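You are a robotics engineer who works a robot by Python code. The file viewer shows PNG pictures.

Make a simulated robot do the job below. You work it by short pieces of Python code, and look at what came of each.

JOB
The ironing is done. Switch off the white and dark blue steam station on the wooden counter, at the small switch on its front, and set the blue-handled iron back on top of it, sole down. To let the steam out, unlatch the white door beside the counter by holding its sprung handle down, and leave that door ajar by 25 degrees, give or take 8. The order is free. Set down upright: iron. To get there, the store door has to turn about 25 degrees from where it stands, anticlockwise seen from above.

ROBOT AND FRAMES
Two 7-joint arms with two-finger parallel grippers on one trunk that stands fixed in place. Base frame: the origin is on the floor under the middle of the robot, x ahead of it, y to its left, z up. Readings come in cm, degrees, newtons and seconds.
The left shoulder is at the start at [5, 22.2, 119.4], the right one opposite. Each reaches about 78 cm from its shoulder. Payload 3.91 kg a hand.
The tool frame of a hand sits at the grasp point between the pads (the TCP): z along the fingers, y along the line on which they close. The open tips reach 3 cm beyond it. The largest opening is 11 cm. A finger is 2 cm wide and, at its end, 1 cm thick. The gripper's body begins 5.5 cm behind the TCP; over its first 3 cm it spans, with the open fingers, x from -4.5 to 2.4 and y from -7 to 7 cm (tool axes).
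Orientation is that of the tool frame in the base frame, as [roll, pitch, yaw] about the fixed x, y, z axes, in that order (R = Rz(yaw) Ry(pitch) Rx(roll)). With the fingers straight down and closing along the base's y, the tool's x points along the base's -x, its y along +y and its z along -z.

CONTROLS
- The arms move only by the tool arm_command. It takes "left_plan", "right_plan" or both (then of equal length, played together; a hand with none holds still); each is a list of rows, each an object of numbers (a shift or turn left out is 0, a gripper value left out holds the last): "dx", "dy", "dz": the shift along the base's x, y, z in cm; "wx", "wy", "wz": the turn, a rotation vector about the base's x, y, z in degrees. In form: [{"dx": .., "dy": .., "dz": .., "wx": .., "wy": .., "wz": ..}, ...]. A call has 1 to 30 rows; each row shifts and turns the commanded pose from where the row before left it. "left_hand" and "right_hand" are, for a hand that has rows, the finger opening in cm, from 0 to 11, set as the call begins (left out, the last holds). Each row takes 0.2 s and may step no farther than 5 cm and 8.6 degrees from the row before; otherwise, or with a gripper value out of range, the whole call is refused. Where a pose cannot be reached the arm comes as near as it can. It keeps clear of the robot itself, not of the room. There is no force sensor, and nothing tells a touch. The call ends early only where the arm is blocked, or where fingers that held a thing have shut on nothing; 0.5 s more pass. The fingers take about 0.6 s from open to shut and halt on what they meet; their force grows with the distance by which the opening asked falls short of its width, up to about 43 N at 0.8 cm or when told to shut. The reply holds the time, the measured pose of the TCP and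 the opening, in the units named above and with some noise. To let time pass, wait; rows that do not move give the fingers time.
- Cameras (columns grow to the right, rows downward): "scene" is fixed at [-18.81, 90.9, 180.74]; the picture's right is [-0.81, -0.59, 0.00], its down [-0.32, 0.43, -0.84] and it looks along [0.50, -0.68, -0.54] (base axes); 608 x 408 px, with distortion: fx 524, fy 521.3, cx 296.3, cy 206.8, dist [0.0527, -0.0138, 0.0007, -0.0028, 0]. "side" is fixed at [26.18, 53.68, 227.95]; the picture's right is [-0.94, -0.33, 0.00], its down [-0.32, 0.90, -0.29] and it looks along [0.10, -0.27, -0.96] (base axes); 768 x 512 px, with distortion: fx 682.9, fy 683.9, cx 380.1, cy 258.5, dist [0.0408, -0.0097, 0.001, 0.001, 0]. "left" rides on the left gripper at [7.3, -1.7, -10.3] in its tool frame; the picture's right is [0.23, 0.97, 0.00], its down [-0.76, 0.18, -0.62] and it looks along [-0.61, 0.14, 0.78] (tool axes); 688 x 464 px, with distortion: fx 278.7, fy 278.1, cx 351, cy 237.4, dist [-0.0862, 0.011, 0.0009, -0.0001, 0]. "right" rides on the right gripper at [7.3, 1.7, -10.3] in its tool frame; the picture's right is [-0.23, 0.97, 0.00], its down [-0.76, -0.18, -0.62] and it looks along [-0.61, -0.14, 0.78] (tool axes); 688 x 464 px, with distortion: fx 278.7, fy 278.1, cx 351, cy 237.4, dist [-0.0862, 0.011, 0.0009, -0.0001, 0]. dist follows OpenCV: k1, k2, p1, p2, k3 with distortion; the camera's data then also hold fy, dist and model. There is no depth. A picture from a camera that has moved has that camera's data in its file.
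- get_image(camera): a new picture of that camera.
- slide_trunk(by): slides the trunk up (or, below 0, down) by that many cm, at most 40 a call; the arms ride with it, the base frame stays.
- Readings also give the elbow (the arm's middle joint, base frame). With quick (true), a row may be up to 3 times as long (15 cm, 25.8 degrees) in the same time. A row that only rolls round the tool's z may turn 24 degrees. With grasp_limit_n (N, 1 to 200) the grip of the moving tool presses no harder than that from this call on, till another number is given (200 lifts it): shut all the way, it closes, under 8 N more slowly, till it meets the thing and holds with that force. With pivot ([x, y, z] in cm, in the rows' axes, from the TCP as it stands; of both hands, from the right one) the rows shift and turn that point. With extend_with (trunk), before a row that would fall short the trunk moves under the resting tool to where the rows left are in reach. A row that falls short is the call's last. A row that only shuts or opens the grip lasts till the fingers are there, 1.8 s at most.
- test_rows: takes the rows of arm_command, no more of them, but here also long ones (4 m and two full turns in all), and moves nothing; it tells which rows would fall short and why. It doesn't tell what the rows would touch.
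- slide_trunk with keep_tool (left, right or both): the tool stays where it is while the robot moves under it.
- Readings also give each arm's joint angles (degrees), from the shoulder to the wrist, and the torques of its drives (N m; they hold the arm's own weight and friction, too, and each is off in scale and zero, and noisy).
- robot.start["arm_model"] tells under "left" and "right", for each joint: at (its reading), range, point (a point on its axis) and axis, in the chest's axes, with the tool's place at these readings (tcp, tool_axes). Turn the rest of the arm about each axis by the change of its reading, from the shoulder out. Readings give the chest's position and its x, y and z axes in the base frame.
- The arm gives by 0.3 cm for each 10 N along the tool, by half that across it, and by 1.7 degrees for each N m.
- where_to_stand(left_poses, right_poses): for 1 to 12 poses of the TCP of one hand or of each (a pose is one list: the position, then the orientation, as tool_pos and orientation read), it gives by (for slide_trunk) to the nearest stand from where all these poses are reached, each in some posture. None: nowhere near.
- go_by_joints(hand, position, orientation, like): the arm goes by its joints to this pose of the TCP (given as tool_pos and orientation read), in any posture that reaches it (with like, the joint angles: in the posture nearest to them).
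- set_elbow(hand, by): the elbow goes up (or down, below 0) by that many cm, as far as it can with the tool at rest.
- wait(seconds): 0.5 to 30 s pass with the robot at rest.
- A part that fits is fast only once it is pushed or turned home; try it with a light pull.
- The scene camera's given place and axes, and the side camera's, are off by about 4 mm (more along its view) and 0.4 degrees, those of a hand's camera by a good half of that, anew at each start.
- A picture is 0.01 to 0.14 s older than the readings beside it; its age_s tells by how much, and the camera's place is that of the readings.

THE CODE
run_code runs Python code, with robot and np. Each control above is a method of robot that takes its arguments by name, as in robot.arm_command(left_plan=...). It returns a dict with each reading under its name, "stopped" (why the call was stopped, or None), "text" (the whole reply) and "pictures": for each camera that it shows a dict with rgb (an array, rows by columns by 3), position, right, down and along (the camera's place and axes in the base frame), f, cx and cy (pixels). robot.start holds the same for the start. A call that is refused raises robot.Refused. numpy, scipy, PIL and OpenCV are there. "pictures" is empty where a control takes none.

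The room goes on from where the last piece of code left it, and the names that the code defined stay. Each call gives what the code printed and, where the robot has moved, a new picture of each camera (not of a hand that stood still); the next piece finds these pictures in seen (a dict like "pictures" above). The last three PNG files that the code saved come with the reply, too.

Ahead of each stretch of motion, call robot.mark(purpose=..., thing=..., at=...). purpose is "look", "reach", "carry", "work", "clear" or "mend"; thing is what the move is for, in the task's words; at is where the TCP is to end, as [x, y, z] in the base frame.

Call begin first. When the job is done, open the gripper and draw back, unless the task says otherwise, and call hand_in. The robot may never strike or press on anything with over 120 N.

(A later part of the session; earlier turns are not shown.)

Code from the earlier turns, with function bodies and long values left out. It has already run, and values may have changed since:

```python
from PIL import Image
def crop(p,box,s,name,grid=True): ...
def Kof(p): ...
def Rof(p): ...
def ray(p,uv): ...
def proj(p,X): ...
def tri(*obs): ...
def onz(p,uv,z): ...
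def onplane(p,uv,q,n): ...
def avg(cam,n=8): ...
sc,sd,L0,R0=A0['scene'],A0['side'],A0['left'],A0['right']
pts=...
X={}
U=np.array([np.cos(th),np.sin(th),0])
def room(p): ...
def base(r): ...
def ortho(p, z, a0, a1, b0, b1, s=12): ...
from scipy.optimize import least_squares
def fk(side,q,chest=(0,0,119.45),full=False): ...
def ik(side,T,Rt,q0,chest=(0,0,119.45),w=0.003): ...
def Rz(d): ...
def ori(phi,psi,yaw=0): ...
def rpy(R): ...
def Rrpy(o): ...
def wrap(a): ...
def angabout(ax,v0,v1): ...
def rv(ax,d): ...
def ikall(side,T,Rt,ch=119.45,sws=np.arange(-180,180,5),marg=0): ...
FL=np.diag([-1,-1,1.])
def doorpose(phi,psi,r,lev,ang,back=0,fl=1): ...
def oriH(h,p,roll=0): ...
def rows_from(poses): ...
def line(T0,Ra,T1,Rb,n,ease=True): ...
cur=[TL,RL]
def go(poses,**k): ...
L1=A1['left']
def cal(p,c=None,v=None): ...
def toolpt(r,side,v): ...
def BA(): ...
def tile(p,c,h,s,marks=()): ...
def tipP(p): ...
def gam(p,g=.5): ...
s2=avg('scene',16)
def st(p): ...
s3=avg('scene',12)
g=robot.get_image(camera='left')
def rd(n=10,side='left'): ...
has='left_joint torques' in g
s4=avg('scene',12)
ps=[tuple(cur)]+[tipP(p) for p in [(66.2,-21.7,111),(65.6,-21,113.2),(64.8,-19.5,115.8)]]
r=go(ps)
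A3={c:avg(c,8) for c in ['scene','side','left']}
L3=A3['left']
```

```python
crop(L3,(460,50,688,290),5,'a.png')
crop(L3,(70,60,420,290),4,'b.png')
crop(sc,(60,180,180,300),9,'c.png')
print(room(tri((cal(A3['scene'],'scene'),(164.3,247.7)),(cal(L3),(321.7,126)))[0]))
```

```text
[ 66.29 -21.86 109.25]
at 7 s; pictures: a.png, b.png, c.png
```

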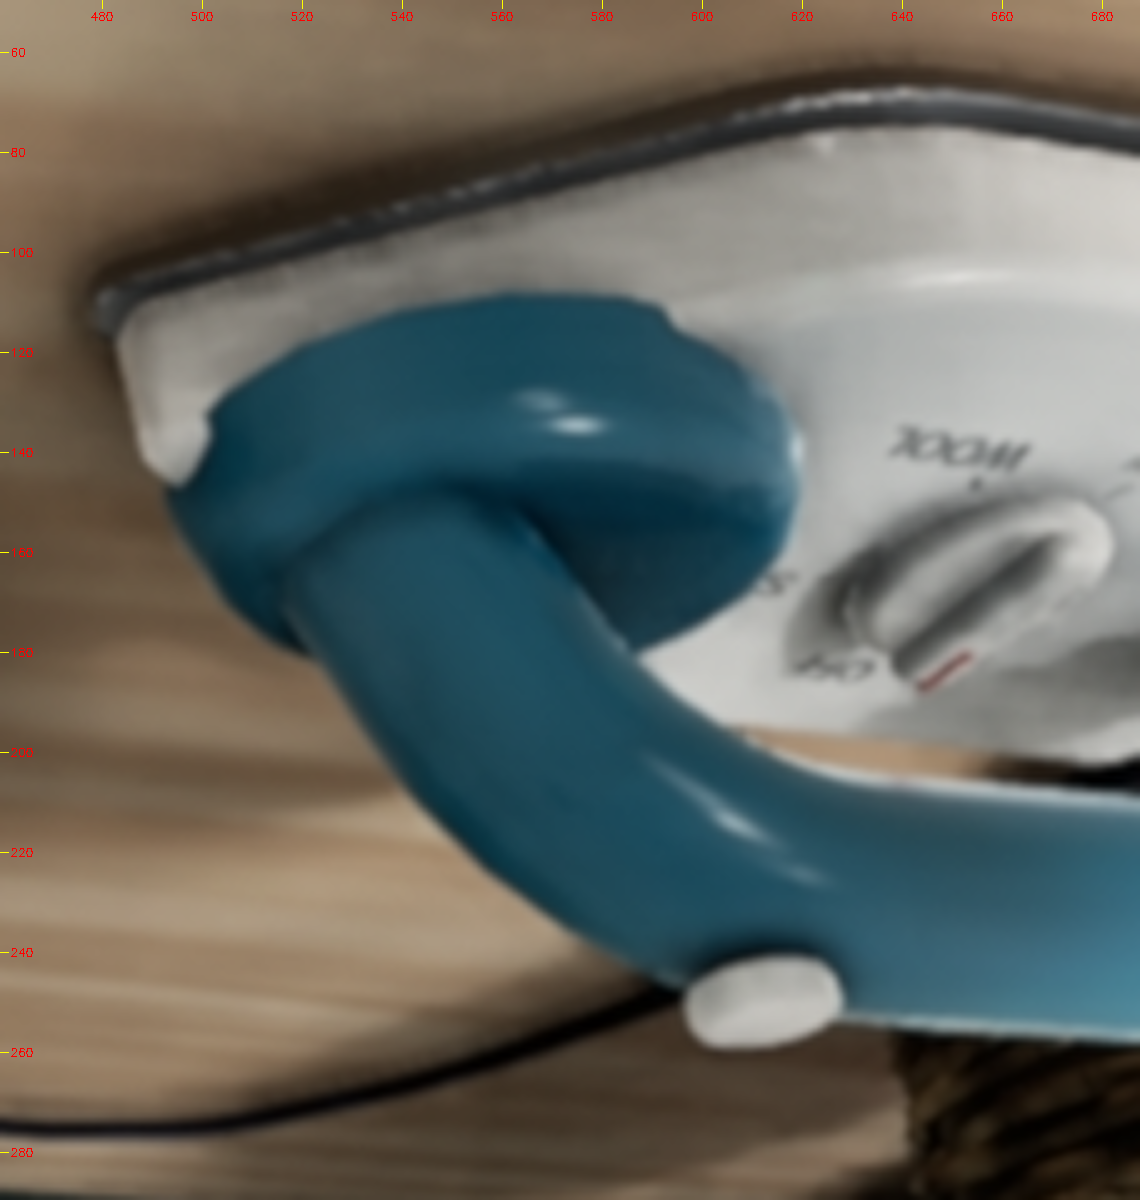

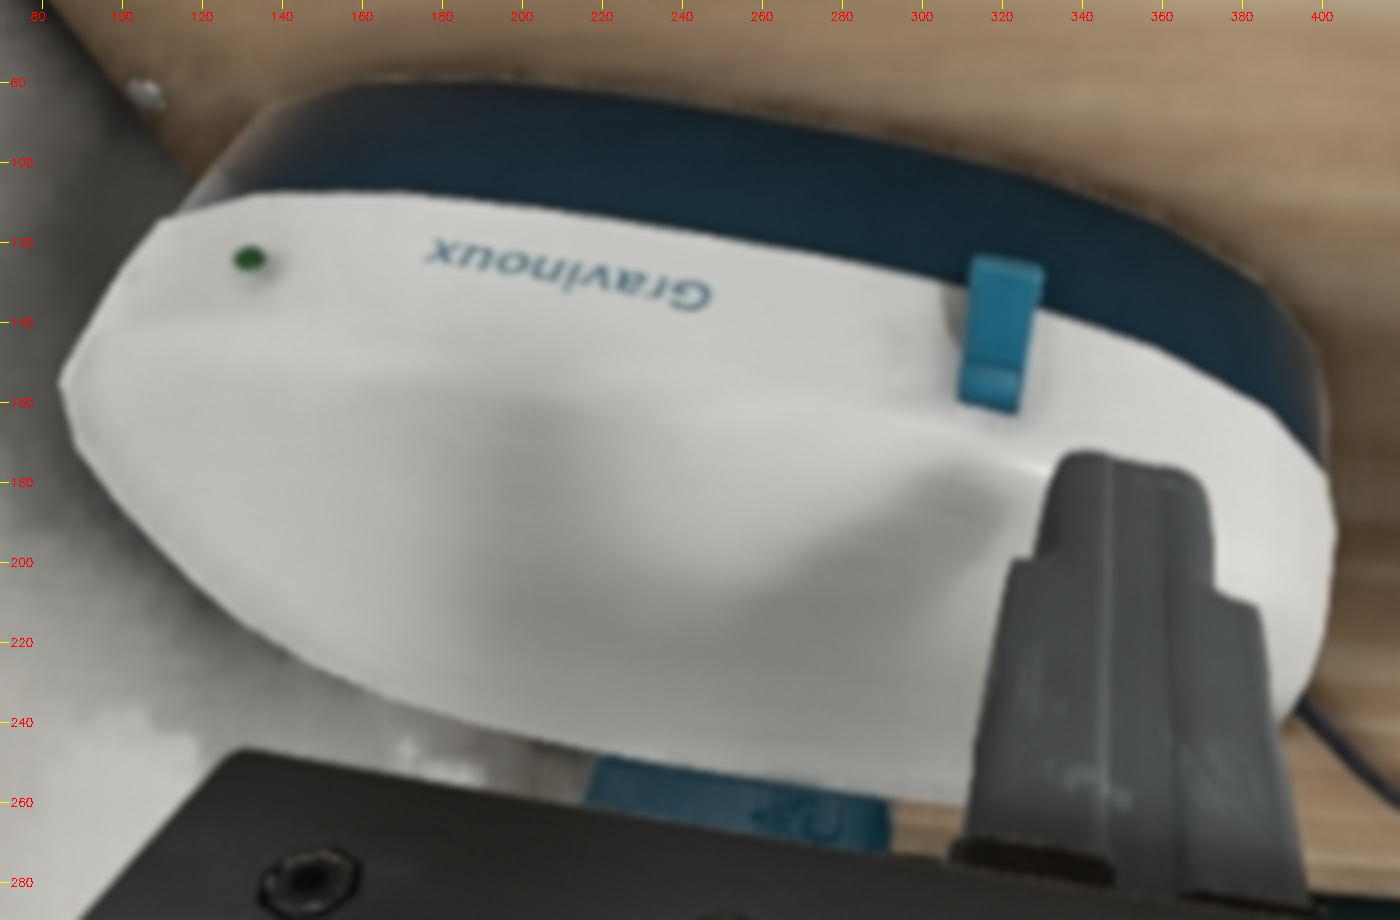

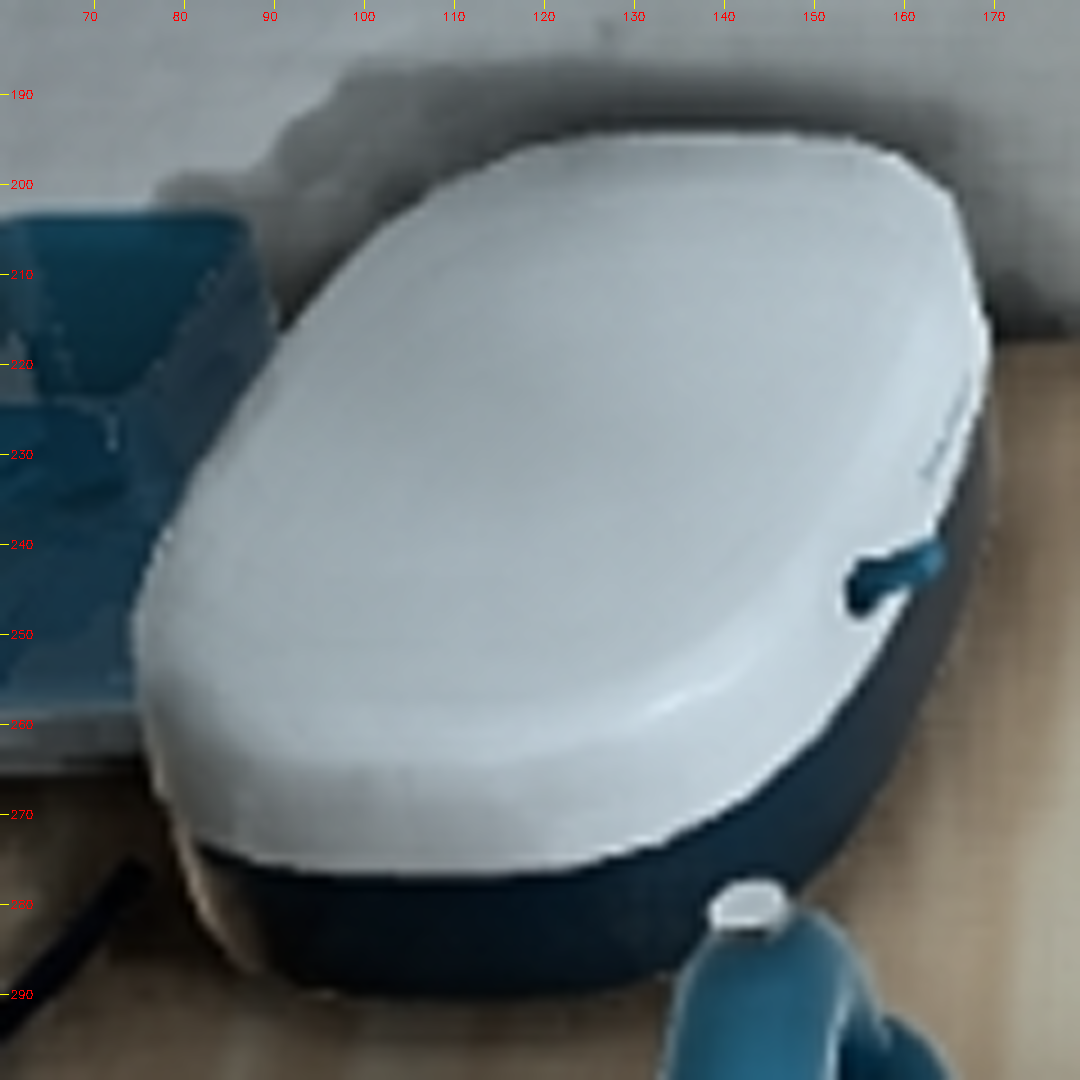

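```python
def rray(p,uv):
    o,d=ray(cal(p),uv);return room(o),room(d)
hs=[(L3,(640,206)),(L3,(685,208.5)),(L3,(640,254.7)),(L3,(685,257.5)),
(sd,(259,400)),(sd,(267,420)),(sd,(280.7,400)),(sd,(289.3,420)),
(sc,(131.5,310)),(sc,(129,328)),(sc,(150.5,310)),(sc,(149,328)),
(L0,(500,224)),(L0,(524,212)),(L0,(510,240)),(L0,(534,229))]
rays=[rray(*h) for h in hs]
def f(x):
    c=np.array([x[0],3.7,x[1]]);ax=np.array([x[2],1,x[3]]);out=[]
    for o,d in rays:
        n=np.cross(d,ax);n/=np.linalg.norm(n);out.append(abs((c-o)@n)-np.hypot(x[4]*n[0],x[5]*n[2]))
    return out
s=least_squares(f,[68,113.8,0,0,1.7,1.7]);print('handle a,z,da,dz,ra,rz',s.x.round(3).tolist(),s.fun)
print('dial mark',room(tri((cal(L3),(648.5,183.7)),(cal(L0),(510.3,208.7)))[0]))
print('tip',room(tri((cal(L3),(478,111)),(cal(L0),(425.5,220)),(cal(R0),(620,195)))[0]))
print('BR',room(tri(*[(cal(p),uv) for p,uv in pts['ironBR']])[0]),room(tri(*[(cal(p),uv) for p,uv in pts['ironBL']])[0]))
sil=[(L3,u) for u in [(100,126),(84.5,155),(88,170),(105,192),(130,215),(160,232),(200,245),(250,254),(300,259.5),(397,232),(402,210),(403.5,193)]]+\
[(sc,u) for u in [(74.5,250),(77,240),(85,226),(93,214),(102,204.5),(115,197),(130,194),(150,194.5),(160,197),(165,201),(169,215)]]+\
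[(sd,u) for u in [(109,230),(113,205),(128,188),(165,179),(185,184),(200,200),(212,230),(219,260),(111,260),(120,297),(135,325),(222,295)]]+\
[(L1,u) for u in [(105,170),(130,212),(170,242),(230,261),(434.5,195),(434,232)]]
srays=[rray(*h) for h in sil]
def sf(P,x):
    a0,b0,yaw,wa,wb,e,zt,ez=x
    Q=(P-[a0,b0,0])@Rz(yaw)
    rho=(np.abs(Q[:,0]/wa)**e+np.abs(Q[:,1]/wb)**e)**(1/e)
    h=np.maximum(Q[:,2]-108,0)/(zt-108)+np.maximum(107-Q[:,2],0)
    return (rho**ez+h**ez)**(1/ez)
def f(x):
    out=[]
    for o,d in srays:
        t0=(np.array([75.5,-28,111])-o)@d;P=o+np.outer(t0+np.arange(-20,20,.1),d);v=sf(P,x);i=v.argmin()
        g=np.linalg.norm((sf(P[i]+np.eye(3)*.01,x)-v[i])/.01);out.append((v[i]-1)/g)
    return out
s=least_squares(f,[75.5,-28,-9,9,14.5,2.8,113.5,5],diff_step=1e-4);print('station',s.x,s.fun);ST=s.x
```

```text
handle a,z,da,dz,ra,rz [67.948, 114.315, -0.01, -0.046, 1.6, 1.582] [ 0.07  0.1   0.04  0.11 -0.03  0.04 -0.   -0.01  0.05  0.03  0.    0.07
 -0.16 -0.08 -0.12 -0.11]
dial mark [ 69.16   4.81 108.78]
tip [ 68.42  -9.3  102.89]
BR [ 63.07  13.22 102.93] [ 72.7   13.47 103.4 ]
station [ 75.88 -29.54  -9.51   8.92  14.62   2.96 112.52   5.49] [-0.09 -0.03 -0.   -0.01 -0.02  0.03  0.12  0.08 -0.12  0.14 -0.09  0.01
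 -0.06 -0.   -0.02  0.02 -0.   -0.03  0.   -0.01  0.08  0.16  0.14 -0.03
  0.06  0.13 -0.03 -0.    0.07 -0.09 -0.06  0.16 -0.05 -0.11 -0.09 -0.11
 -0.16 -0.09  0.04  0.05  0.01]
at 7 s; pictures: none, as the robot has not moved
```

```python
Rg=ori(54,25)@FL
HC=base((67.95,3.7,114.3));Tg=HC-0.7*Rg[:,2];Tpg=Tg-7*Rg[:,2]
qn=np.array(r['left_joint angles'])
for ch in [119.45,123.8]:
  for rr in ikall('left',Tpg,Rg,ch,sws=np.arange(0,130,15)):
    if rr[1][5]>0: print(ch,rr[0],rr[1].round(0),room(rr[3]).round(0))
ch=123.8
for sw in [30,45]:
  q1=[rr for rr in ikall('left',Tpg,Rg,ch,sws=[sw]) if rr[1][5]>0][0][1]
  for s in np.linspace(0,1,9):
    T,R,P,_=fk('left',qn*(1-s)+q1*s,(0,0,ch),full=True);print(room(T).round(0),room(P[3]).round(0),room(P[5]).round(0))
print(robot.test_rows(left_plan=rows_from(line(*cur,Tpg,Rg,18)+[(Tg,Rg)]))['text'])
```

```text
119.45 0 [  34.   34.   40.  125. -147.  115.  -79.] [ 42.  14. 100.]
119.45 15 [  23.   44.   39.  125. -137.  107.  -67.] [ 41.  21. 101.]
119.45 30 [  10.   54.   41.  125. -128.   97.  -58.] [ 40.  27. 104.]
119.45 45 [  -8.   63.   49.  125. -121.   86.  -50.] [ 38.  32. 107.]
119.45 60 [ -36.   70.   69.  125. -116.   74.  -44.] [ 36.  36. 112.]
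119.45 60 [ 144.  110. -111.  125. -116.   74.  -44.] [ 36.  36. 112.]
119.45 75 [ 103.  108.  -80.  125. -112.   61.  -38.] [ 34.  38. 118.]
119.45 90 [  69.  114.  -55.  125. -108.   49.  -32.] [ 32.  39. 124.]
119.45 105 [  47.  122.  -44.  125. -106.   36.  -26.] [ 30.  38. 130.]
119.45 120 [  33.  132.  -39.  125. -106.   23.  -18.] [ 29.  35. 136.]
123.8 0 [  26.   28.   44.  127. -149.  109.  -82.] [ 39.  14. 101.]
123.8 15 [  15.   37.   42.  127. -140.  101.  -71.] [ 38.  21. 102.]
123.8 30 [   3.   47.   43.  127. -132.   92.  -61.] [ 37.  27. 105.]
123.8 45 [ -12.   56.   49.  127. -126.   81.  -53.] [ 36.  32. 109.]
123.8 45 [ 168.  124. -131.  127. -126.   81.  -53.] [ 36.  32. 109.]
123.8 60 [ -34.   64.   60.  127. -122.   70.  -45.] [ 35.  36. 114.]
123.8 60 [ 146.  116. -120.  127. -122.   70.  -45.] [ 35.  36. 114.]
123.8 75 [ -66.   69.   82.  127. -119.   58.  -37.] [ 33.  38. 120.]
123.8 75 [ 114.  111.  -98.  127. -119.   58.  -37.] [ 33.  38. 120.]
123.8 90 [  79.  113.  -72.  127. -118.   46.  -29.] [ 32.  39. 126.]
123.8 105 [  52.  119.  -54.  127. -119.   34.  -19.] [ 31.  38. 133.]
123.8 120 [  33.  128.  -46.  127. -127.   23.   -3.] [ 31.  35. 139.]
[ 64. -19. 123.] [ 45.   9. 138.] [ 56. -18. 140.]
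[ 57. -25. 118.] [ 47.   8. 132.] [ 52. -21. 136.]
[ 52. -27. 116.] [ 49.   7. 127.] [ 50. -21. 133.]
[ 50. -27. 116.] [ 49.   8. 121.] [ 49. -18. 132.]
[ 51. -25. 116.] [ 48.  10. 115.] [ 50. -14. 131.]
[ 54. -21. 117.] [ 46.  14. 111.] [ 52.  -7. 130.]
[ 58. -13. 117.] [ 44.  18. 107.] [ 52.   0. 129.]
[ 61.  -4. 117.] [ 40.  22. 105.] [ 51.   8. 128.]
[ 62.   7. 118.] [ 37.  27. 105.] [ 48.  15. 129.]
[ 64. -19. 123.] [ 45.   9. 138.] [ 56. -18. 140.]
[ 57. -24. 116.] [ 48.   8. 132.] [ 53. -20. 134.]
[ 53. -27. 113.] [ 49.   9. 125.] [ 52. -20. 131.]
[ 51. -26. 113.] [ 49.  10. 119.] [ 52. -16. 129.]
[ 52. -23. 112.] [ 47.  14. 114.] [ 53. -11. 127.]
[ 56. -18. 113.] [ 45.  18. 110.] [ 54.  -4. 126.]
[ 59. -10. 113.] [ 42.  23. 108.] [ 54.   3. 125.]
[ 62.  -1. 115.] [ 39.  27. 107.] [ 52.  10. 126.]
[ 62.   7. 118.] [ 36.  32. 109.] [ 48.  15. 129.]
every row is in reach
at 7 s; pictures: scene, side
```

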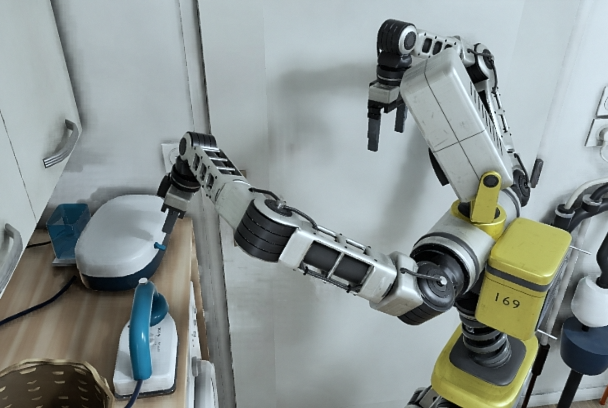

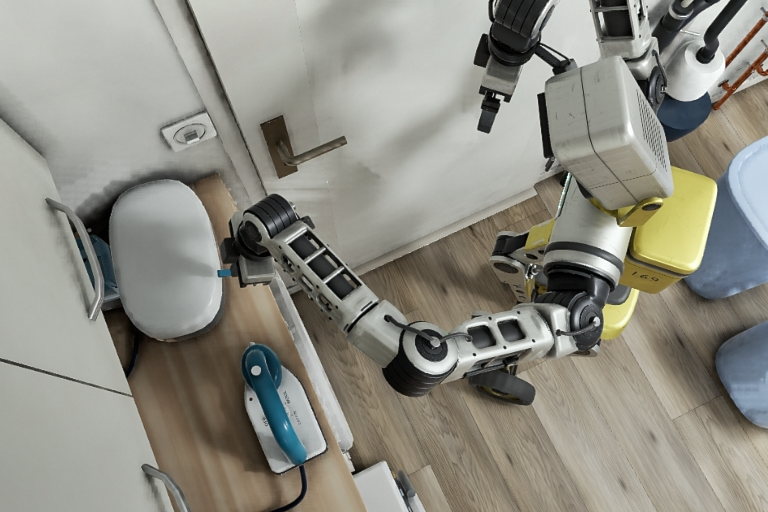

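```python
robot.mark(purpose='reach',thing='blue-handled iron',at=Tpg.tolist())
r=robot.slide_trunk(by=4.2);print(r['text'])
def resync(r): cur[:]=[np.array(r['left_tool_pos']),Rrpy(r['left_orientation'])]
cur[0]=cur[0]+np.array([0,0,4.2]);print(room(np.array(r['left_tool_pos'])-cur[0]))
ps=line(*cur,Tpg,Rg,18)
t=robot.test_rows(left_plan=rows_from(ps+[(Tg,Rg)]))['text'];print(t)
if t.startswith('every'): r=go(ps,left_hand=5.8)
```

```text
clock: 7.7
left_tool_pos: [58.47, 31.33, 122.55]
left_orientation: [180.0, 23.9, -147.1]
left_width: 0.0
left_joint angles: [127.3, 36.1, -123.0, 70.8, -80.3, 80.0, -119.1]
left_joint torques: [13.3, -3.55, 5.34, -2.93, -0.25, -0.08, -0.06]
left_elbow: [25.82, 38.82, 137.93]
right_tool_pos: [27.54, -4.94, 139.54]
right_orientation: [179.9, 0.0, -180.0]
right_width: 10.98
right_joint angles: [147.3, 20.5, -90.1, 87.8, 145.2, -108.8, 77.2]
right_joint torques: [7.9, 0.75, 3.08, -4.08, 0.17, -0.11, -0.03]
right_elbow: [20.2, -30.98, 147.7]
trunk travel left (down, up): [-47.8, 0.4]
chest position: [-0.05, -0.01, 123.77]
chest axes: [[1.0, 0.0, -0.0002], [0.0, 1.0, -0.0001], [0.0002, 0.0001, 1.0]]
[-0.04  0.28 -0.19]
every row is in reach
stopped None room [ 62.29   7.25 118.25] err [-0.02  0.29 -0.15] [-0.    0.04  0.06] w 5.79
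 q [141.6, 115.3, -116.5, 127.1, -121.3, 68.0, -44.0] tq [2.4, -8.75, 5.22, 0.77, -0.31, -0.59, -0.03] elbow [ 34.4   36.29 114.42] chest [-0.06, -0.1, 123.77] Relbow [20.2, -30.98, 147.7]
at 12 s; pictures: scene, right, left, side
```

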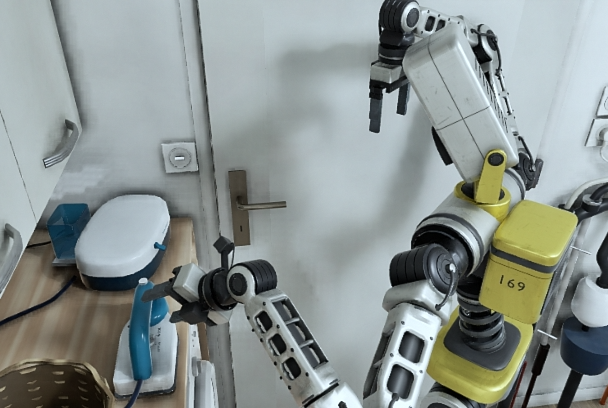

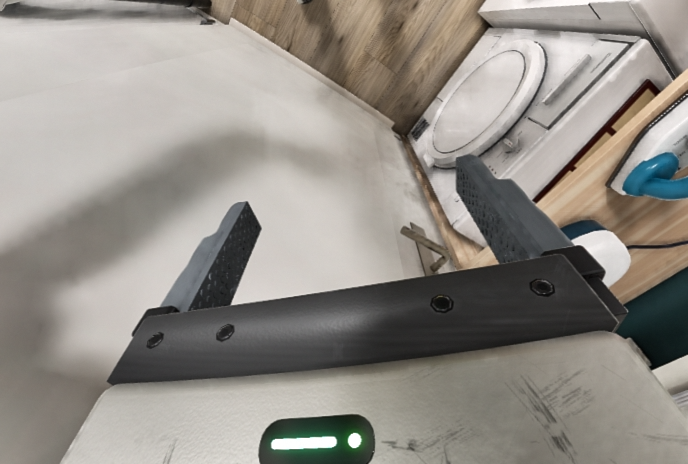

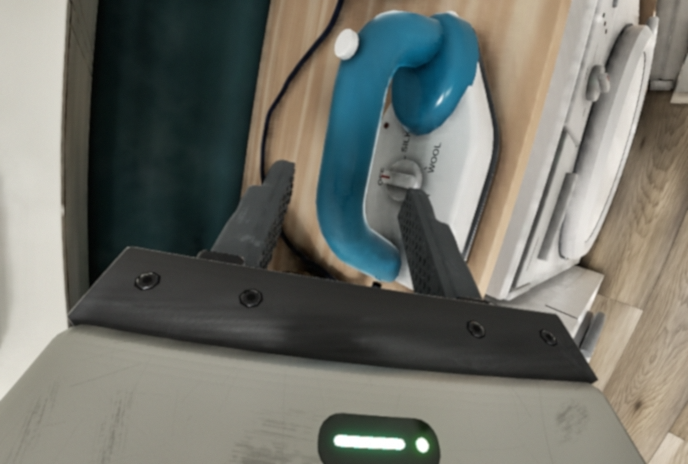

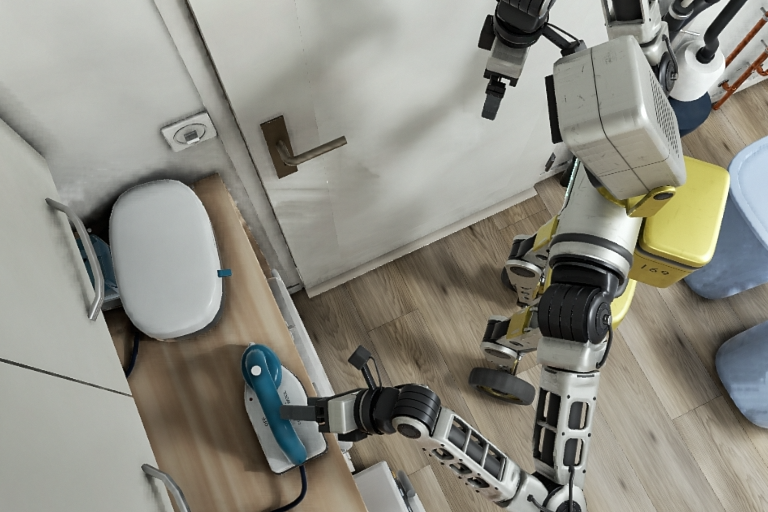

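```python
cur[0]=cur[0]+base((-.03,.25,-.15))
L4=avg('left',6);L4['cam']='left'
print('button',room(tri((cal(L4),(345,44)),(cal(sd),(255.6,370.1)),(cal(sc),(142.6,279.7)))[0]),proj(cal(L4),[X['ironbutton'],X['reddot']]))
im=L4['rgb'].astype(float)
ed=[]
for v in [110,140,170,195]:
    rr=im[v,:,0]/(im[v,:,2]+1);u=350
    a=u
    while rr[a]<.8:a-=1
    b=u
    while rr[b]<.8:b+=1
    print(v,a,b);ed+=[(L4,(a+.5,v)),(L4,(b-.5,v))]
rays=[rray(*h) for h in hs+ed]
def f(x):
    c=np.array([x[0],3.7,x[1]]);ax=np.array([x[2],1,x[3]]);out=[]
    for o,d in rays:
        n=np.cross(d,ax);n/=np.linalg.norm(n);out.append(abs((c-o)@n)-x[4])
    return out
s=least_squares(f,[68,113.8,0,0,1.7],loss='soft_l1',f_scale=.1);print(s.x.round(3).tolist(),s.fun)
from scipy.interpolate import PchipInterpolator as PC
def ironP(a,b,z,yaw):
    R=Rz(yaw)@Rg;return (base((a,b,z))-0.7*R[:,2],R)
kp=np.array([(67.95,3.7,114.3,0),(67.95,3.5,117.5,0),(68.6,0,124,-1),(70,-6,127.2,-3),(73.3,-18,127.5,-7),(75.8,-28.4,126.6,-9.5),(75.8,-28.4,124.3,-9.5)])
print(robot.test_rows(left_plan=rows_from([tuple(cur)]+[ironP(*k) for k in kp]))['text'])
crop(L4,(250,0,520,300),4,'a.png')
```

```text
button [ 68.02  -2.19 116.27] [[344.56  42.18]
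 [386.16 125.68]]
110 329 383
140 324 375
170 320 369
195 316 364
[67.939, 114.352, -0.01, -0.029, 1.595] [ 0.03  0.12  0.05  0.07 -0.02  0.05 -0.01 -0.01  0.05  0.01  0.01  0.09
 -0.17 -0.04 -0.12 -0.16  0.02  0.11  0.02 -0.03 -0.03 -0.05 -0.02 -0.06]
every row is in reach
at 12 s; pictures: scene, side, a.png
```

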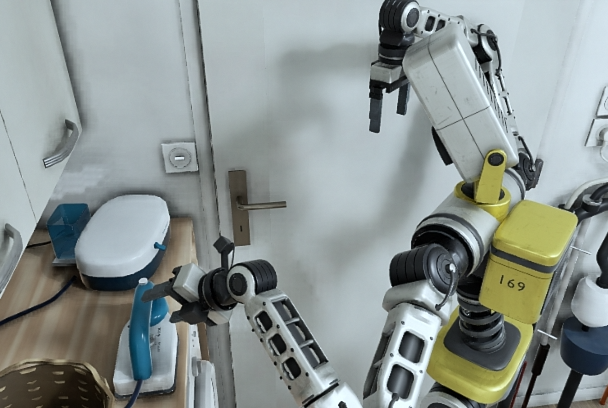

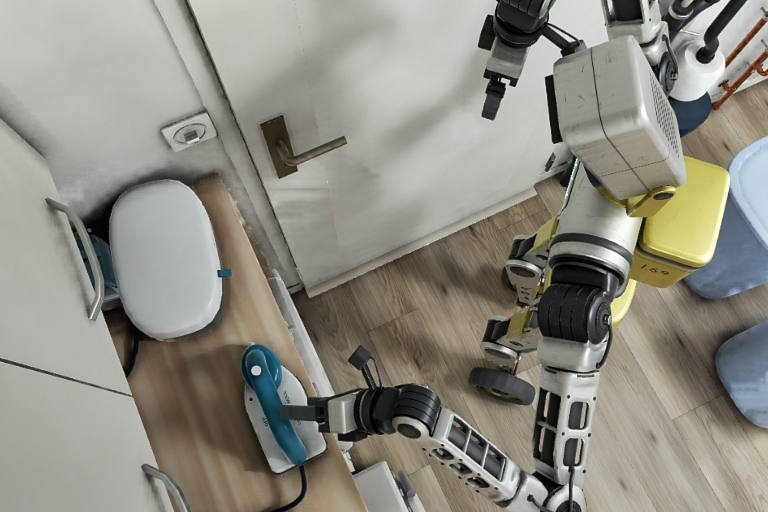

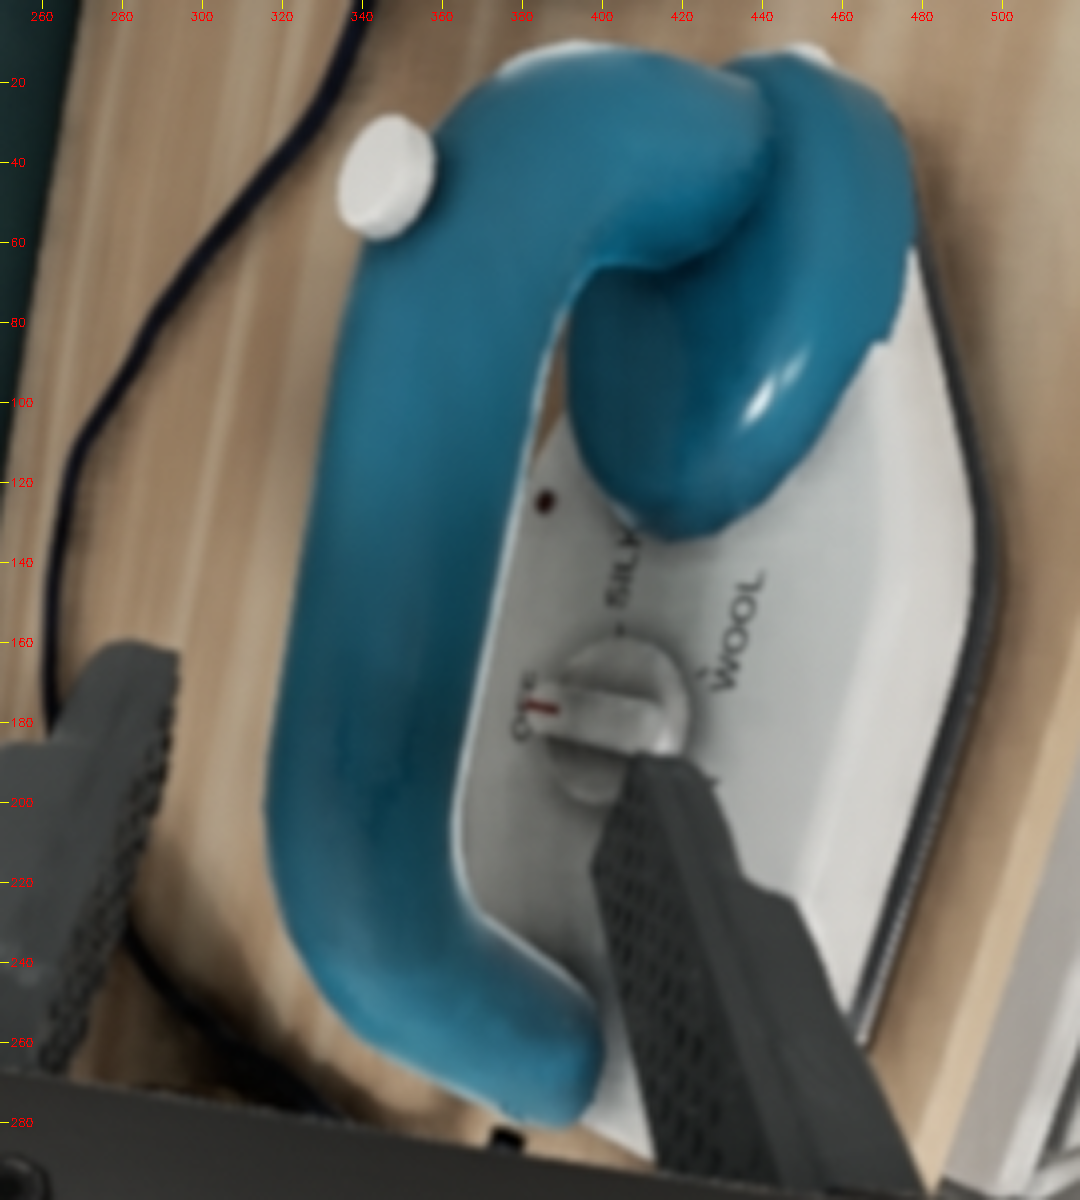

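```python
Rg=Rz(.55)@rv(U,-1.6)@ori(54,25)@FL
G=ironP(67.94,3.6,114.35,0)
robot.mark(purpose='reach',thing='blue-handled iron',at=G[0].tolist())
r=go(line(*cur,*G,6))
r=go([G,G],left_hand=0)
```

```text
stopped None room [ 67.59   3.59 114.88] err [ 0.17 -0.31  0.17] [ 0.27 -0.08 -0.03] w 5.79
 q [136.4, 104.2, -126.8, 116.3, -127.9, 52.0, -33.9] tq [4.68, -7.82, 6.69, 0.65, -0.31, -0.72, 0.02] elbow [ 37.67  35.06 118.53] chest [-0.05, -0.1, 123.81] Relbow [20.2, -30.98, 147.7]
stopped None room [ 67.58   3.74 114.58] err [ 0.16 -0.17 -0.13] [-0.04  0.24  0.01] w 3.34
 q [136.3, 104.2, -126.7, 116.1, -127.4, 52.1, -33.9] tq [7.64, -9.92, 9.69, 0.85, -1.17, -1.64, -0.02] elbow [ 37.67  35.06 118.53] chest [0.03, 0.12, 123.71] Relbow [20.2, -30.98, 147.7]
at 15 s; pictures: scene, left, side
```

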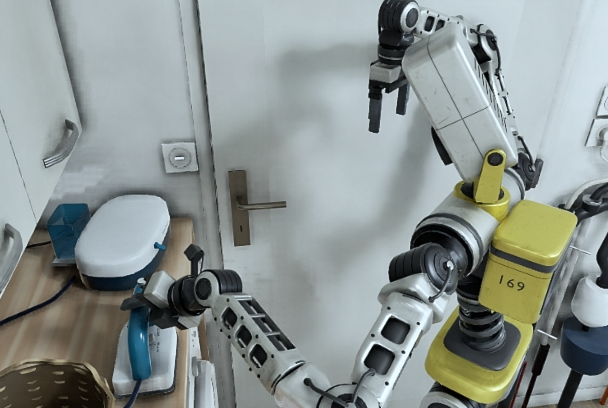

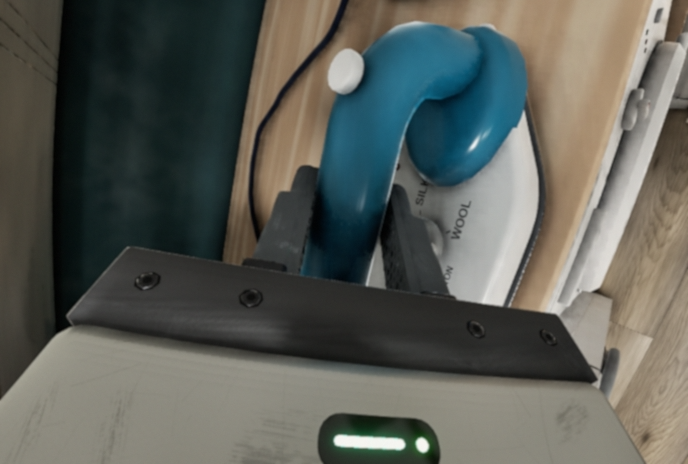

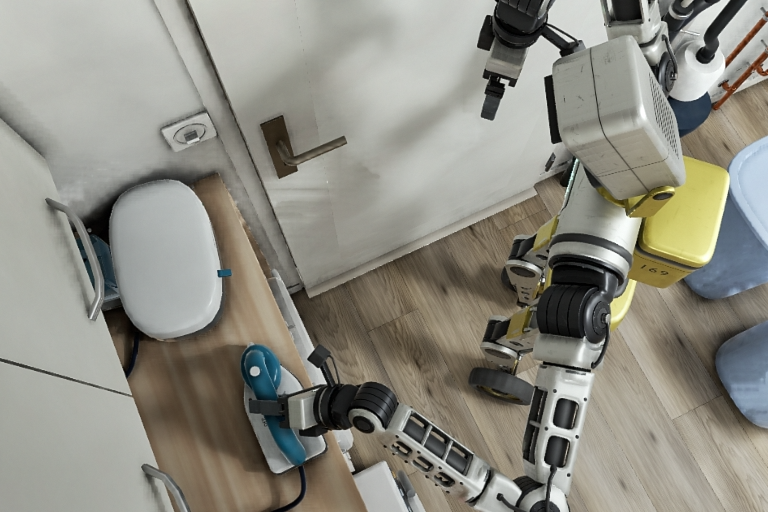

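```python
L5=avg('left',4);L5['cam']='left';rG=r
ps=[tuple(cur)]+[ironP(*k) for k in [(67.94,3.6,115.1,0),(67.95,3.5,116.6,0),(68,3.2,118.6,0),(68.1,2.6,120.8,-.2),(68.3,1.7,123,-.5),(68.6,.4,125,-1),(69,-1.2,126.5,-1.6),(69.3,-2.7,127.2,-2.1)]]
robot.mark(purpose='carry',thing='blue-handled iron',at=ironP(75.8,-28.5,124.4,-10)[0].tolist())
r=go(ps)
A6={c:avg(c,4) for c in ['scene','side','left']}
for c in A6: A6[c]['cam']=c
L6=A6['left']
Image.fromarray(np.hstack([L5['rgb'][:320,250:600],L6['rgb'][:320,250:600]])).resize((1400,640)).save('a.png')
crop(A6['scene'],(40,170,260,408),5,'b.png')
```

```text
stopped None room [ 68.7   -2.57 127.63] err [-0.1  -0.19  0.07] [0.17 0.47 0.23] w 3.34
 q [137.1, 83.1, -113.9, 105.0, -112.4, 62.6, -33.6] tq [12.25, -9.33, 11.13, -0.91, -1.61, -2.15, -0.05] elbow [ 42.75  29.76 127.11] chest [0.05, 0.15, 123.71] Relbow [20.2, -30.98, 147.7]
at 17 s; pictures: scene, left, side, a.png, b.png
```

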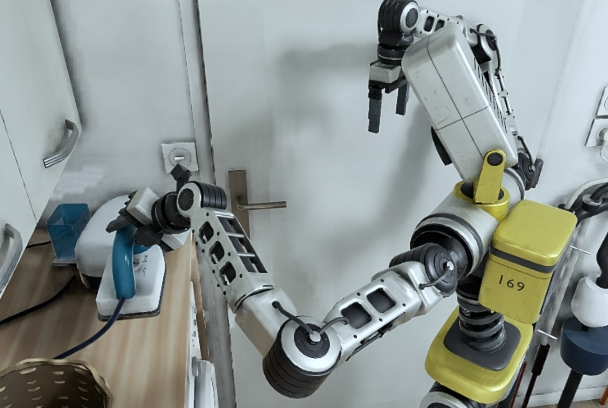

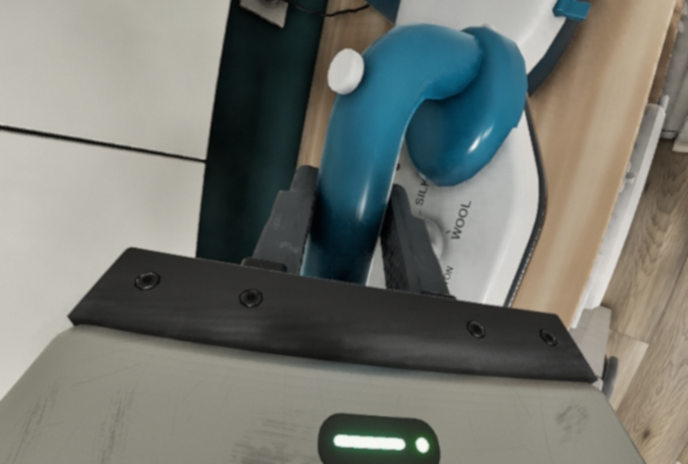

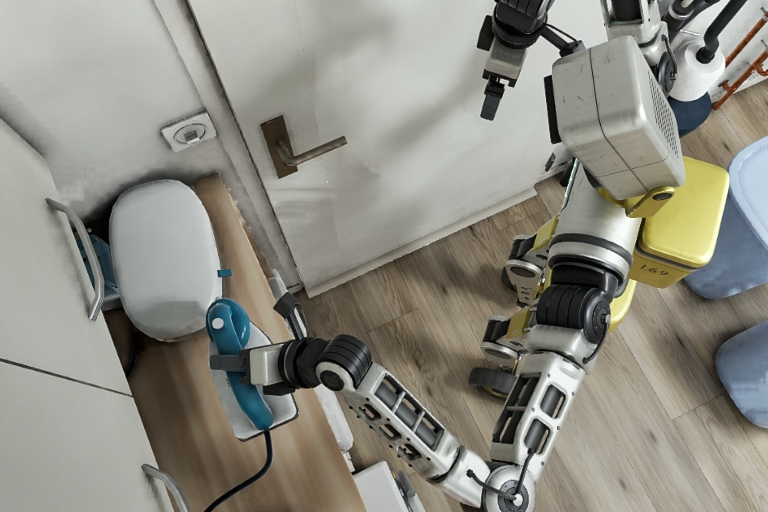

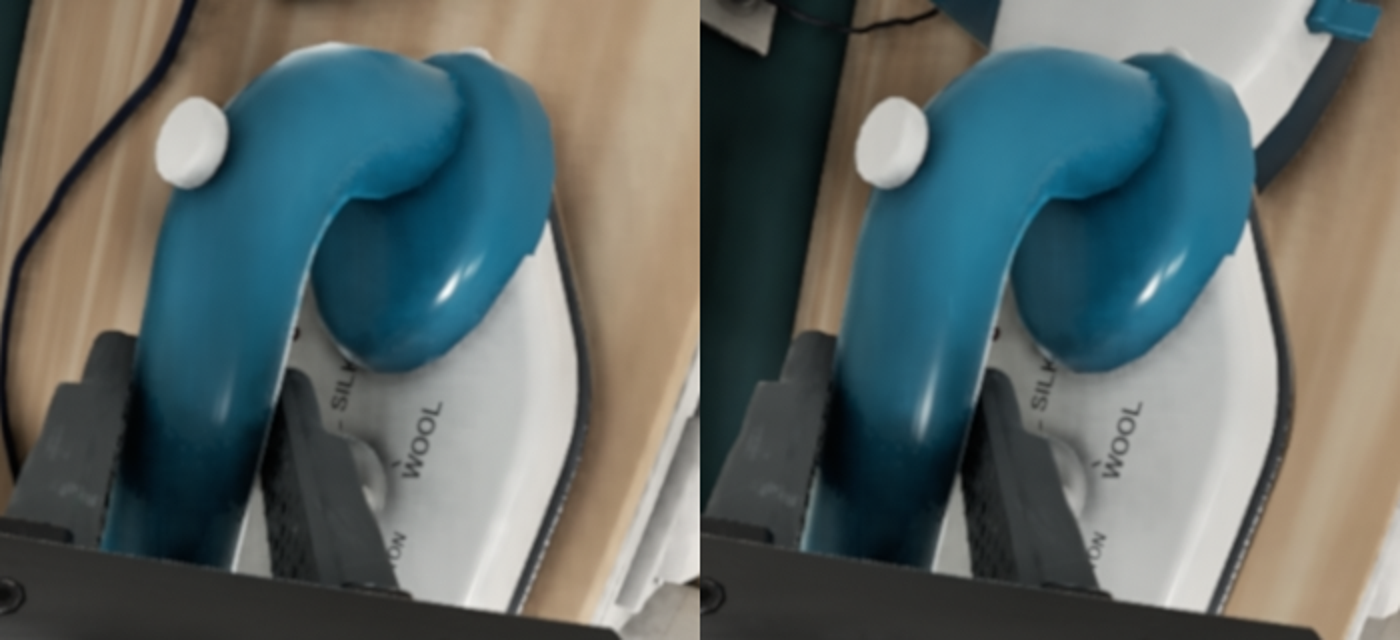

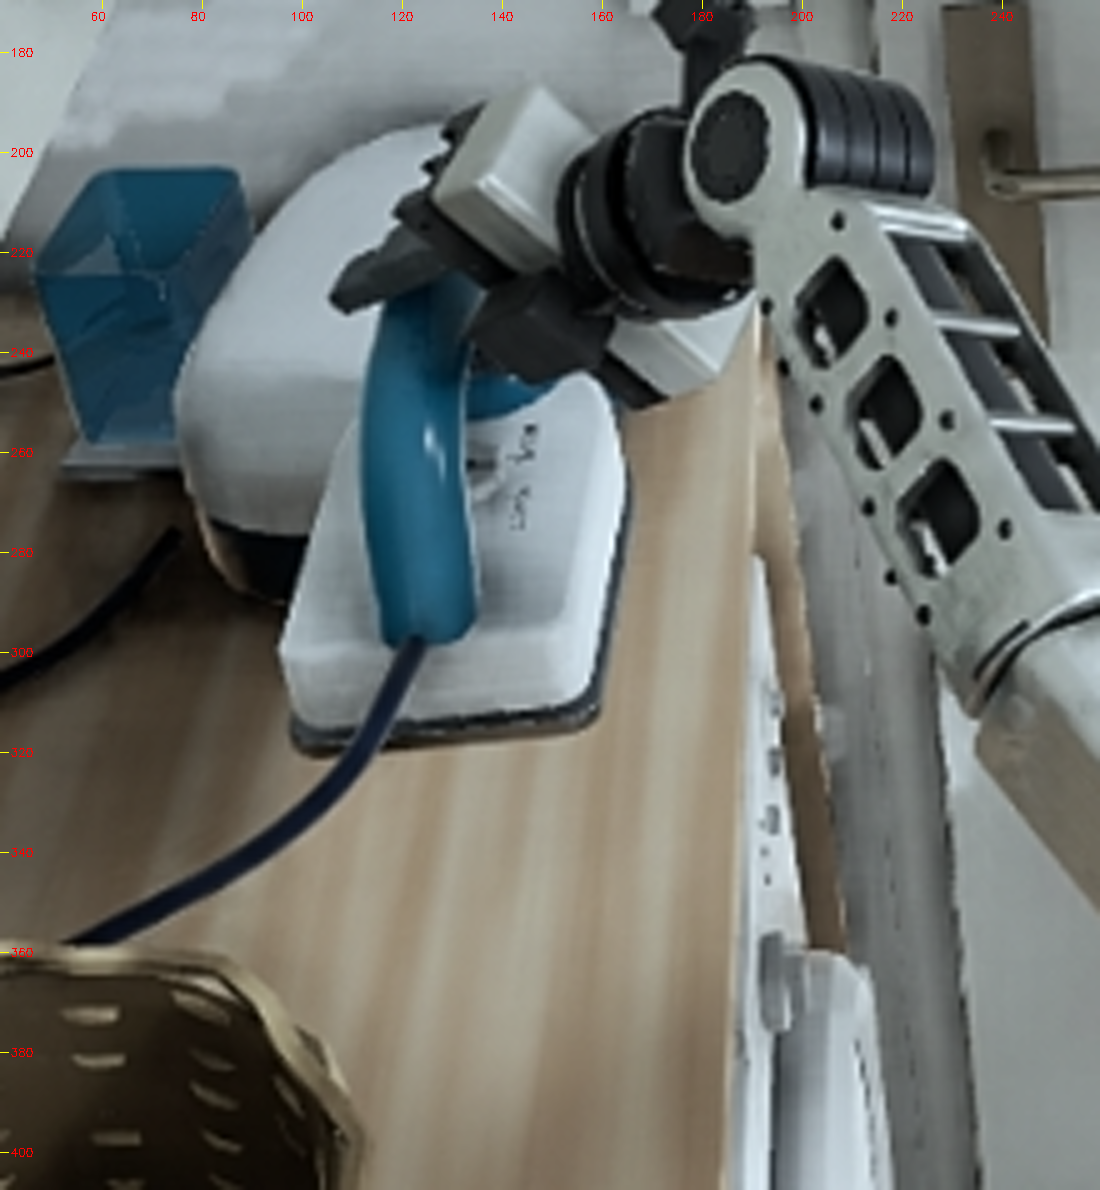

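```python
kp=np.array([(69.3,-2.7,127.2,-2.1),(71,-9.5,127.5,-4.3),(73.5,-19,127.2,-7.3),(75.5,-27,126.4,-9.7),(75.85,-28.4,125.3,-10)])
def spl(kp,n,ease=.5):
    kp=np.array(kp,float);d=np.r_[0,np.cumsum(np.linalg.norm(np.diff(kp[:,:3],axis=0),axis=1))];s=np.linspace(0,1,n+1);s=(1-ease)*s+ease*(3*s*s-2*s**3)
    return PC(d/d[-1],kp)(s)
ps=[tuple(cur)]+[ironP(*k) for k in spl(kp,14,.8)[1:]]
r=go(ps)
A7={c:avg(c,4) for c in ['scene','side','left']}
for c in A7: A7[c]['cam']=c
crop(A7['scene'],(50,120,200,300),6,'a.png')
Image.fromarray(ortho(cal(A7['side']),112.5,58,95,-48,-10,24)).save('b.png')
```

```text
stopped None room [ 75.48 -28.2  125.58] err [ 0.09 -0.18 -0.08] [0.26 0.1  0.41] w 3.34
 q [113.0, 34.1, -113.1, 52.5, -96.3, 40.5, -39.3] tq [22.66, -2.34, 8.14, -3.17, -0.92, -2.44, -0.16] elbow [ 46.71   6.08 133.12] chest [0.18, 0.05, 123.47] Relbow [20.34, -30.51, 147.75]
at 21 s; pictures: scene, left, side, a.png, b.png
```

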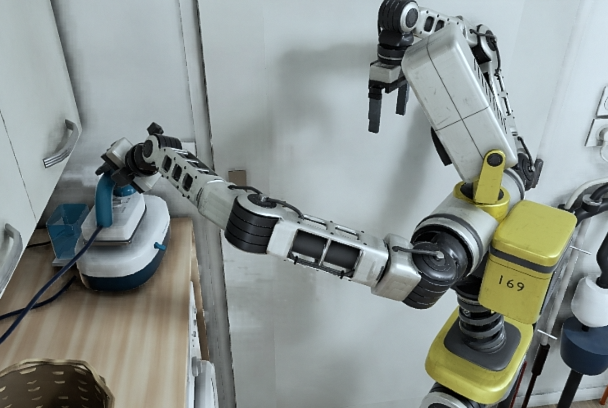

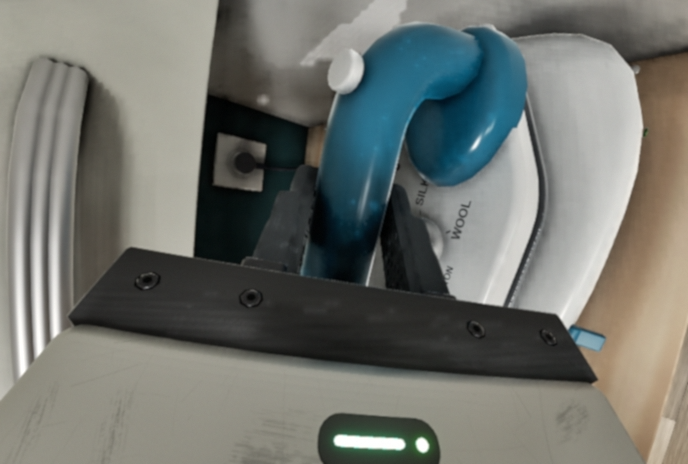

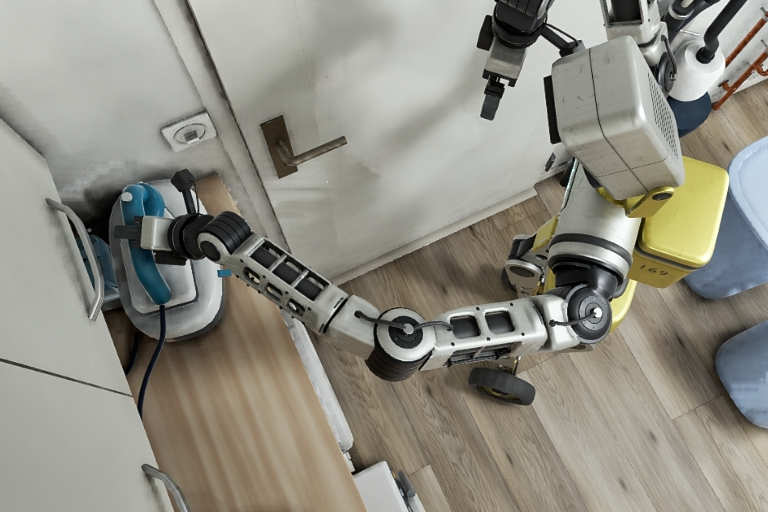

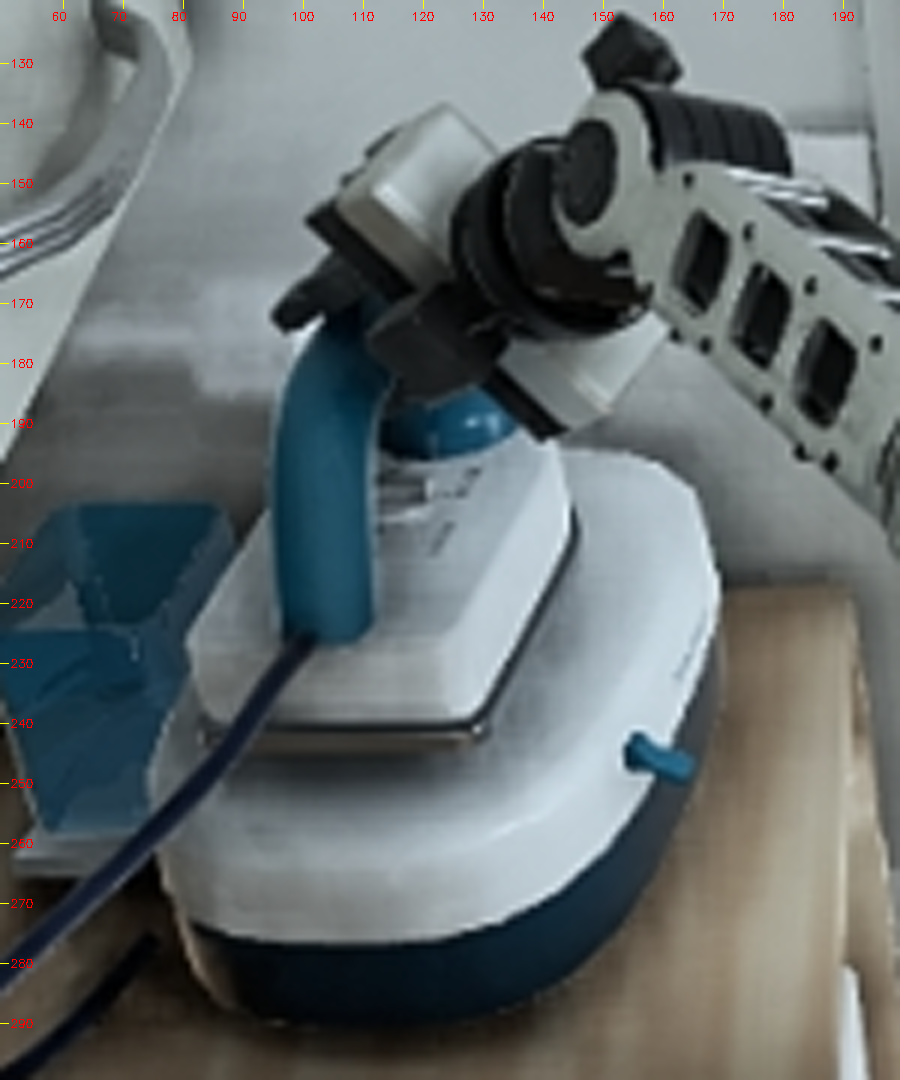

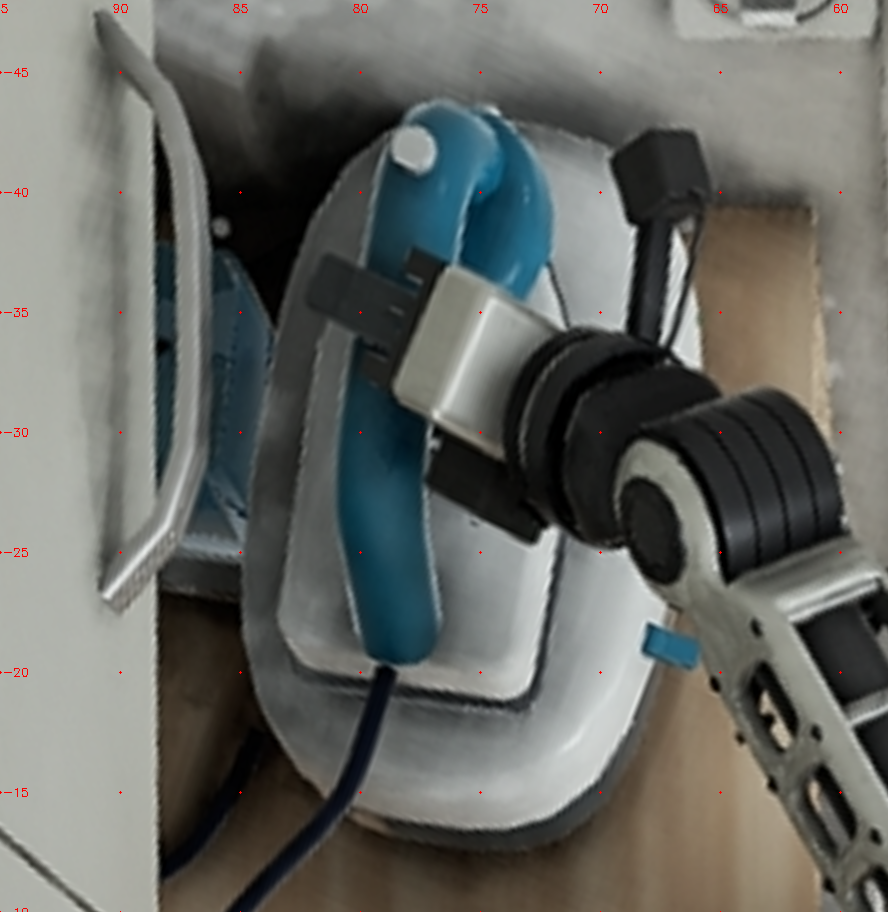

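```python
ps=[tuple(cur)]+[ironP(*k) for k in [(75.78,-28.1,124.95,-10),(75.72,-27.9,124.6,-10),(75.72,-27.9,124.3,-10)]]
r=go(ps)
crop(avg('scene',4),(50,120,200,300),6,'a.png')
```

```text
stopped None room [ 75.4  -27.66 124.8 ] err [ 0.13 -0.15  0.14] [0.26 0.1  0.41] w 3.34
 q [112.9, 35.5, -113.7, 54.8, -97.8, 39.7, -37.5] tq [21.73, -3.43, 8.47, -3.59, -0.97, -2.38, -0.18] elbow [ 46.95   6.58 132.94] chest [0.19, 0.05, 123.47] Relbow [20.34, -30.51, 147.75]
at 22 s; pictures: scene, left, side, a.png
```

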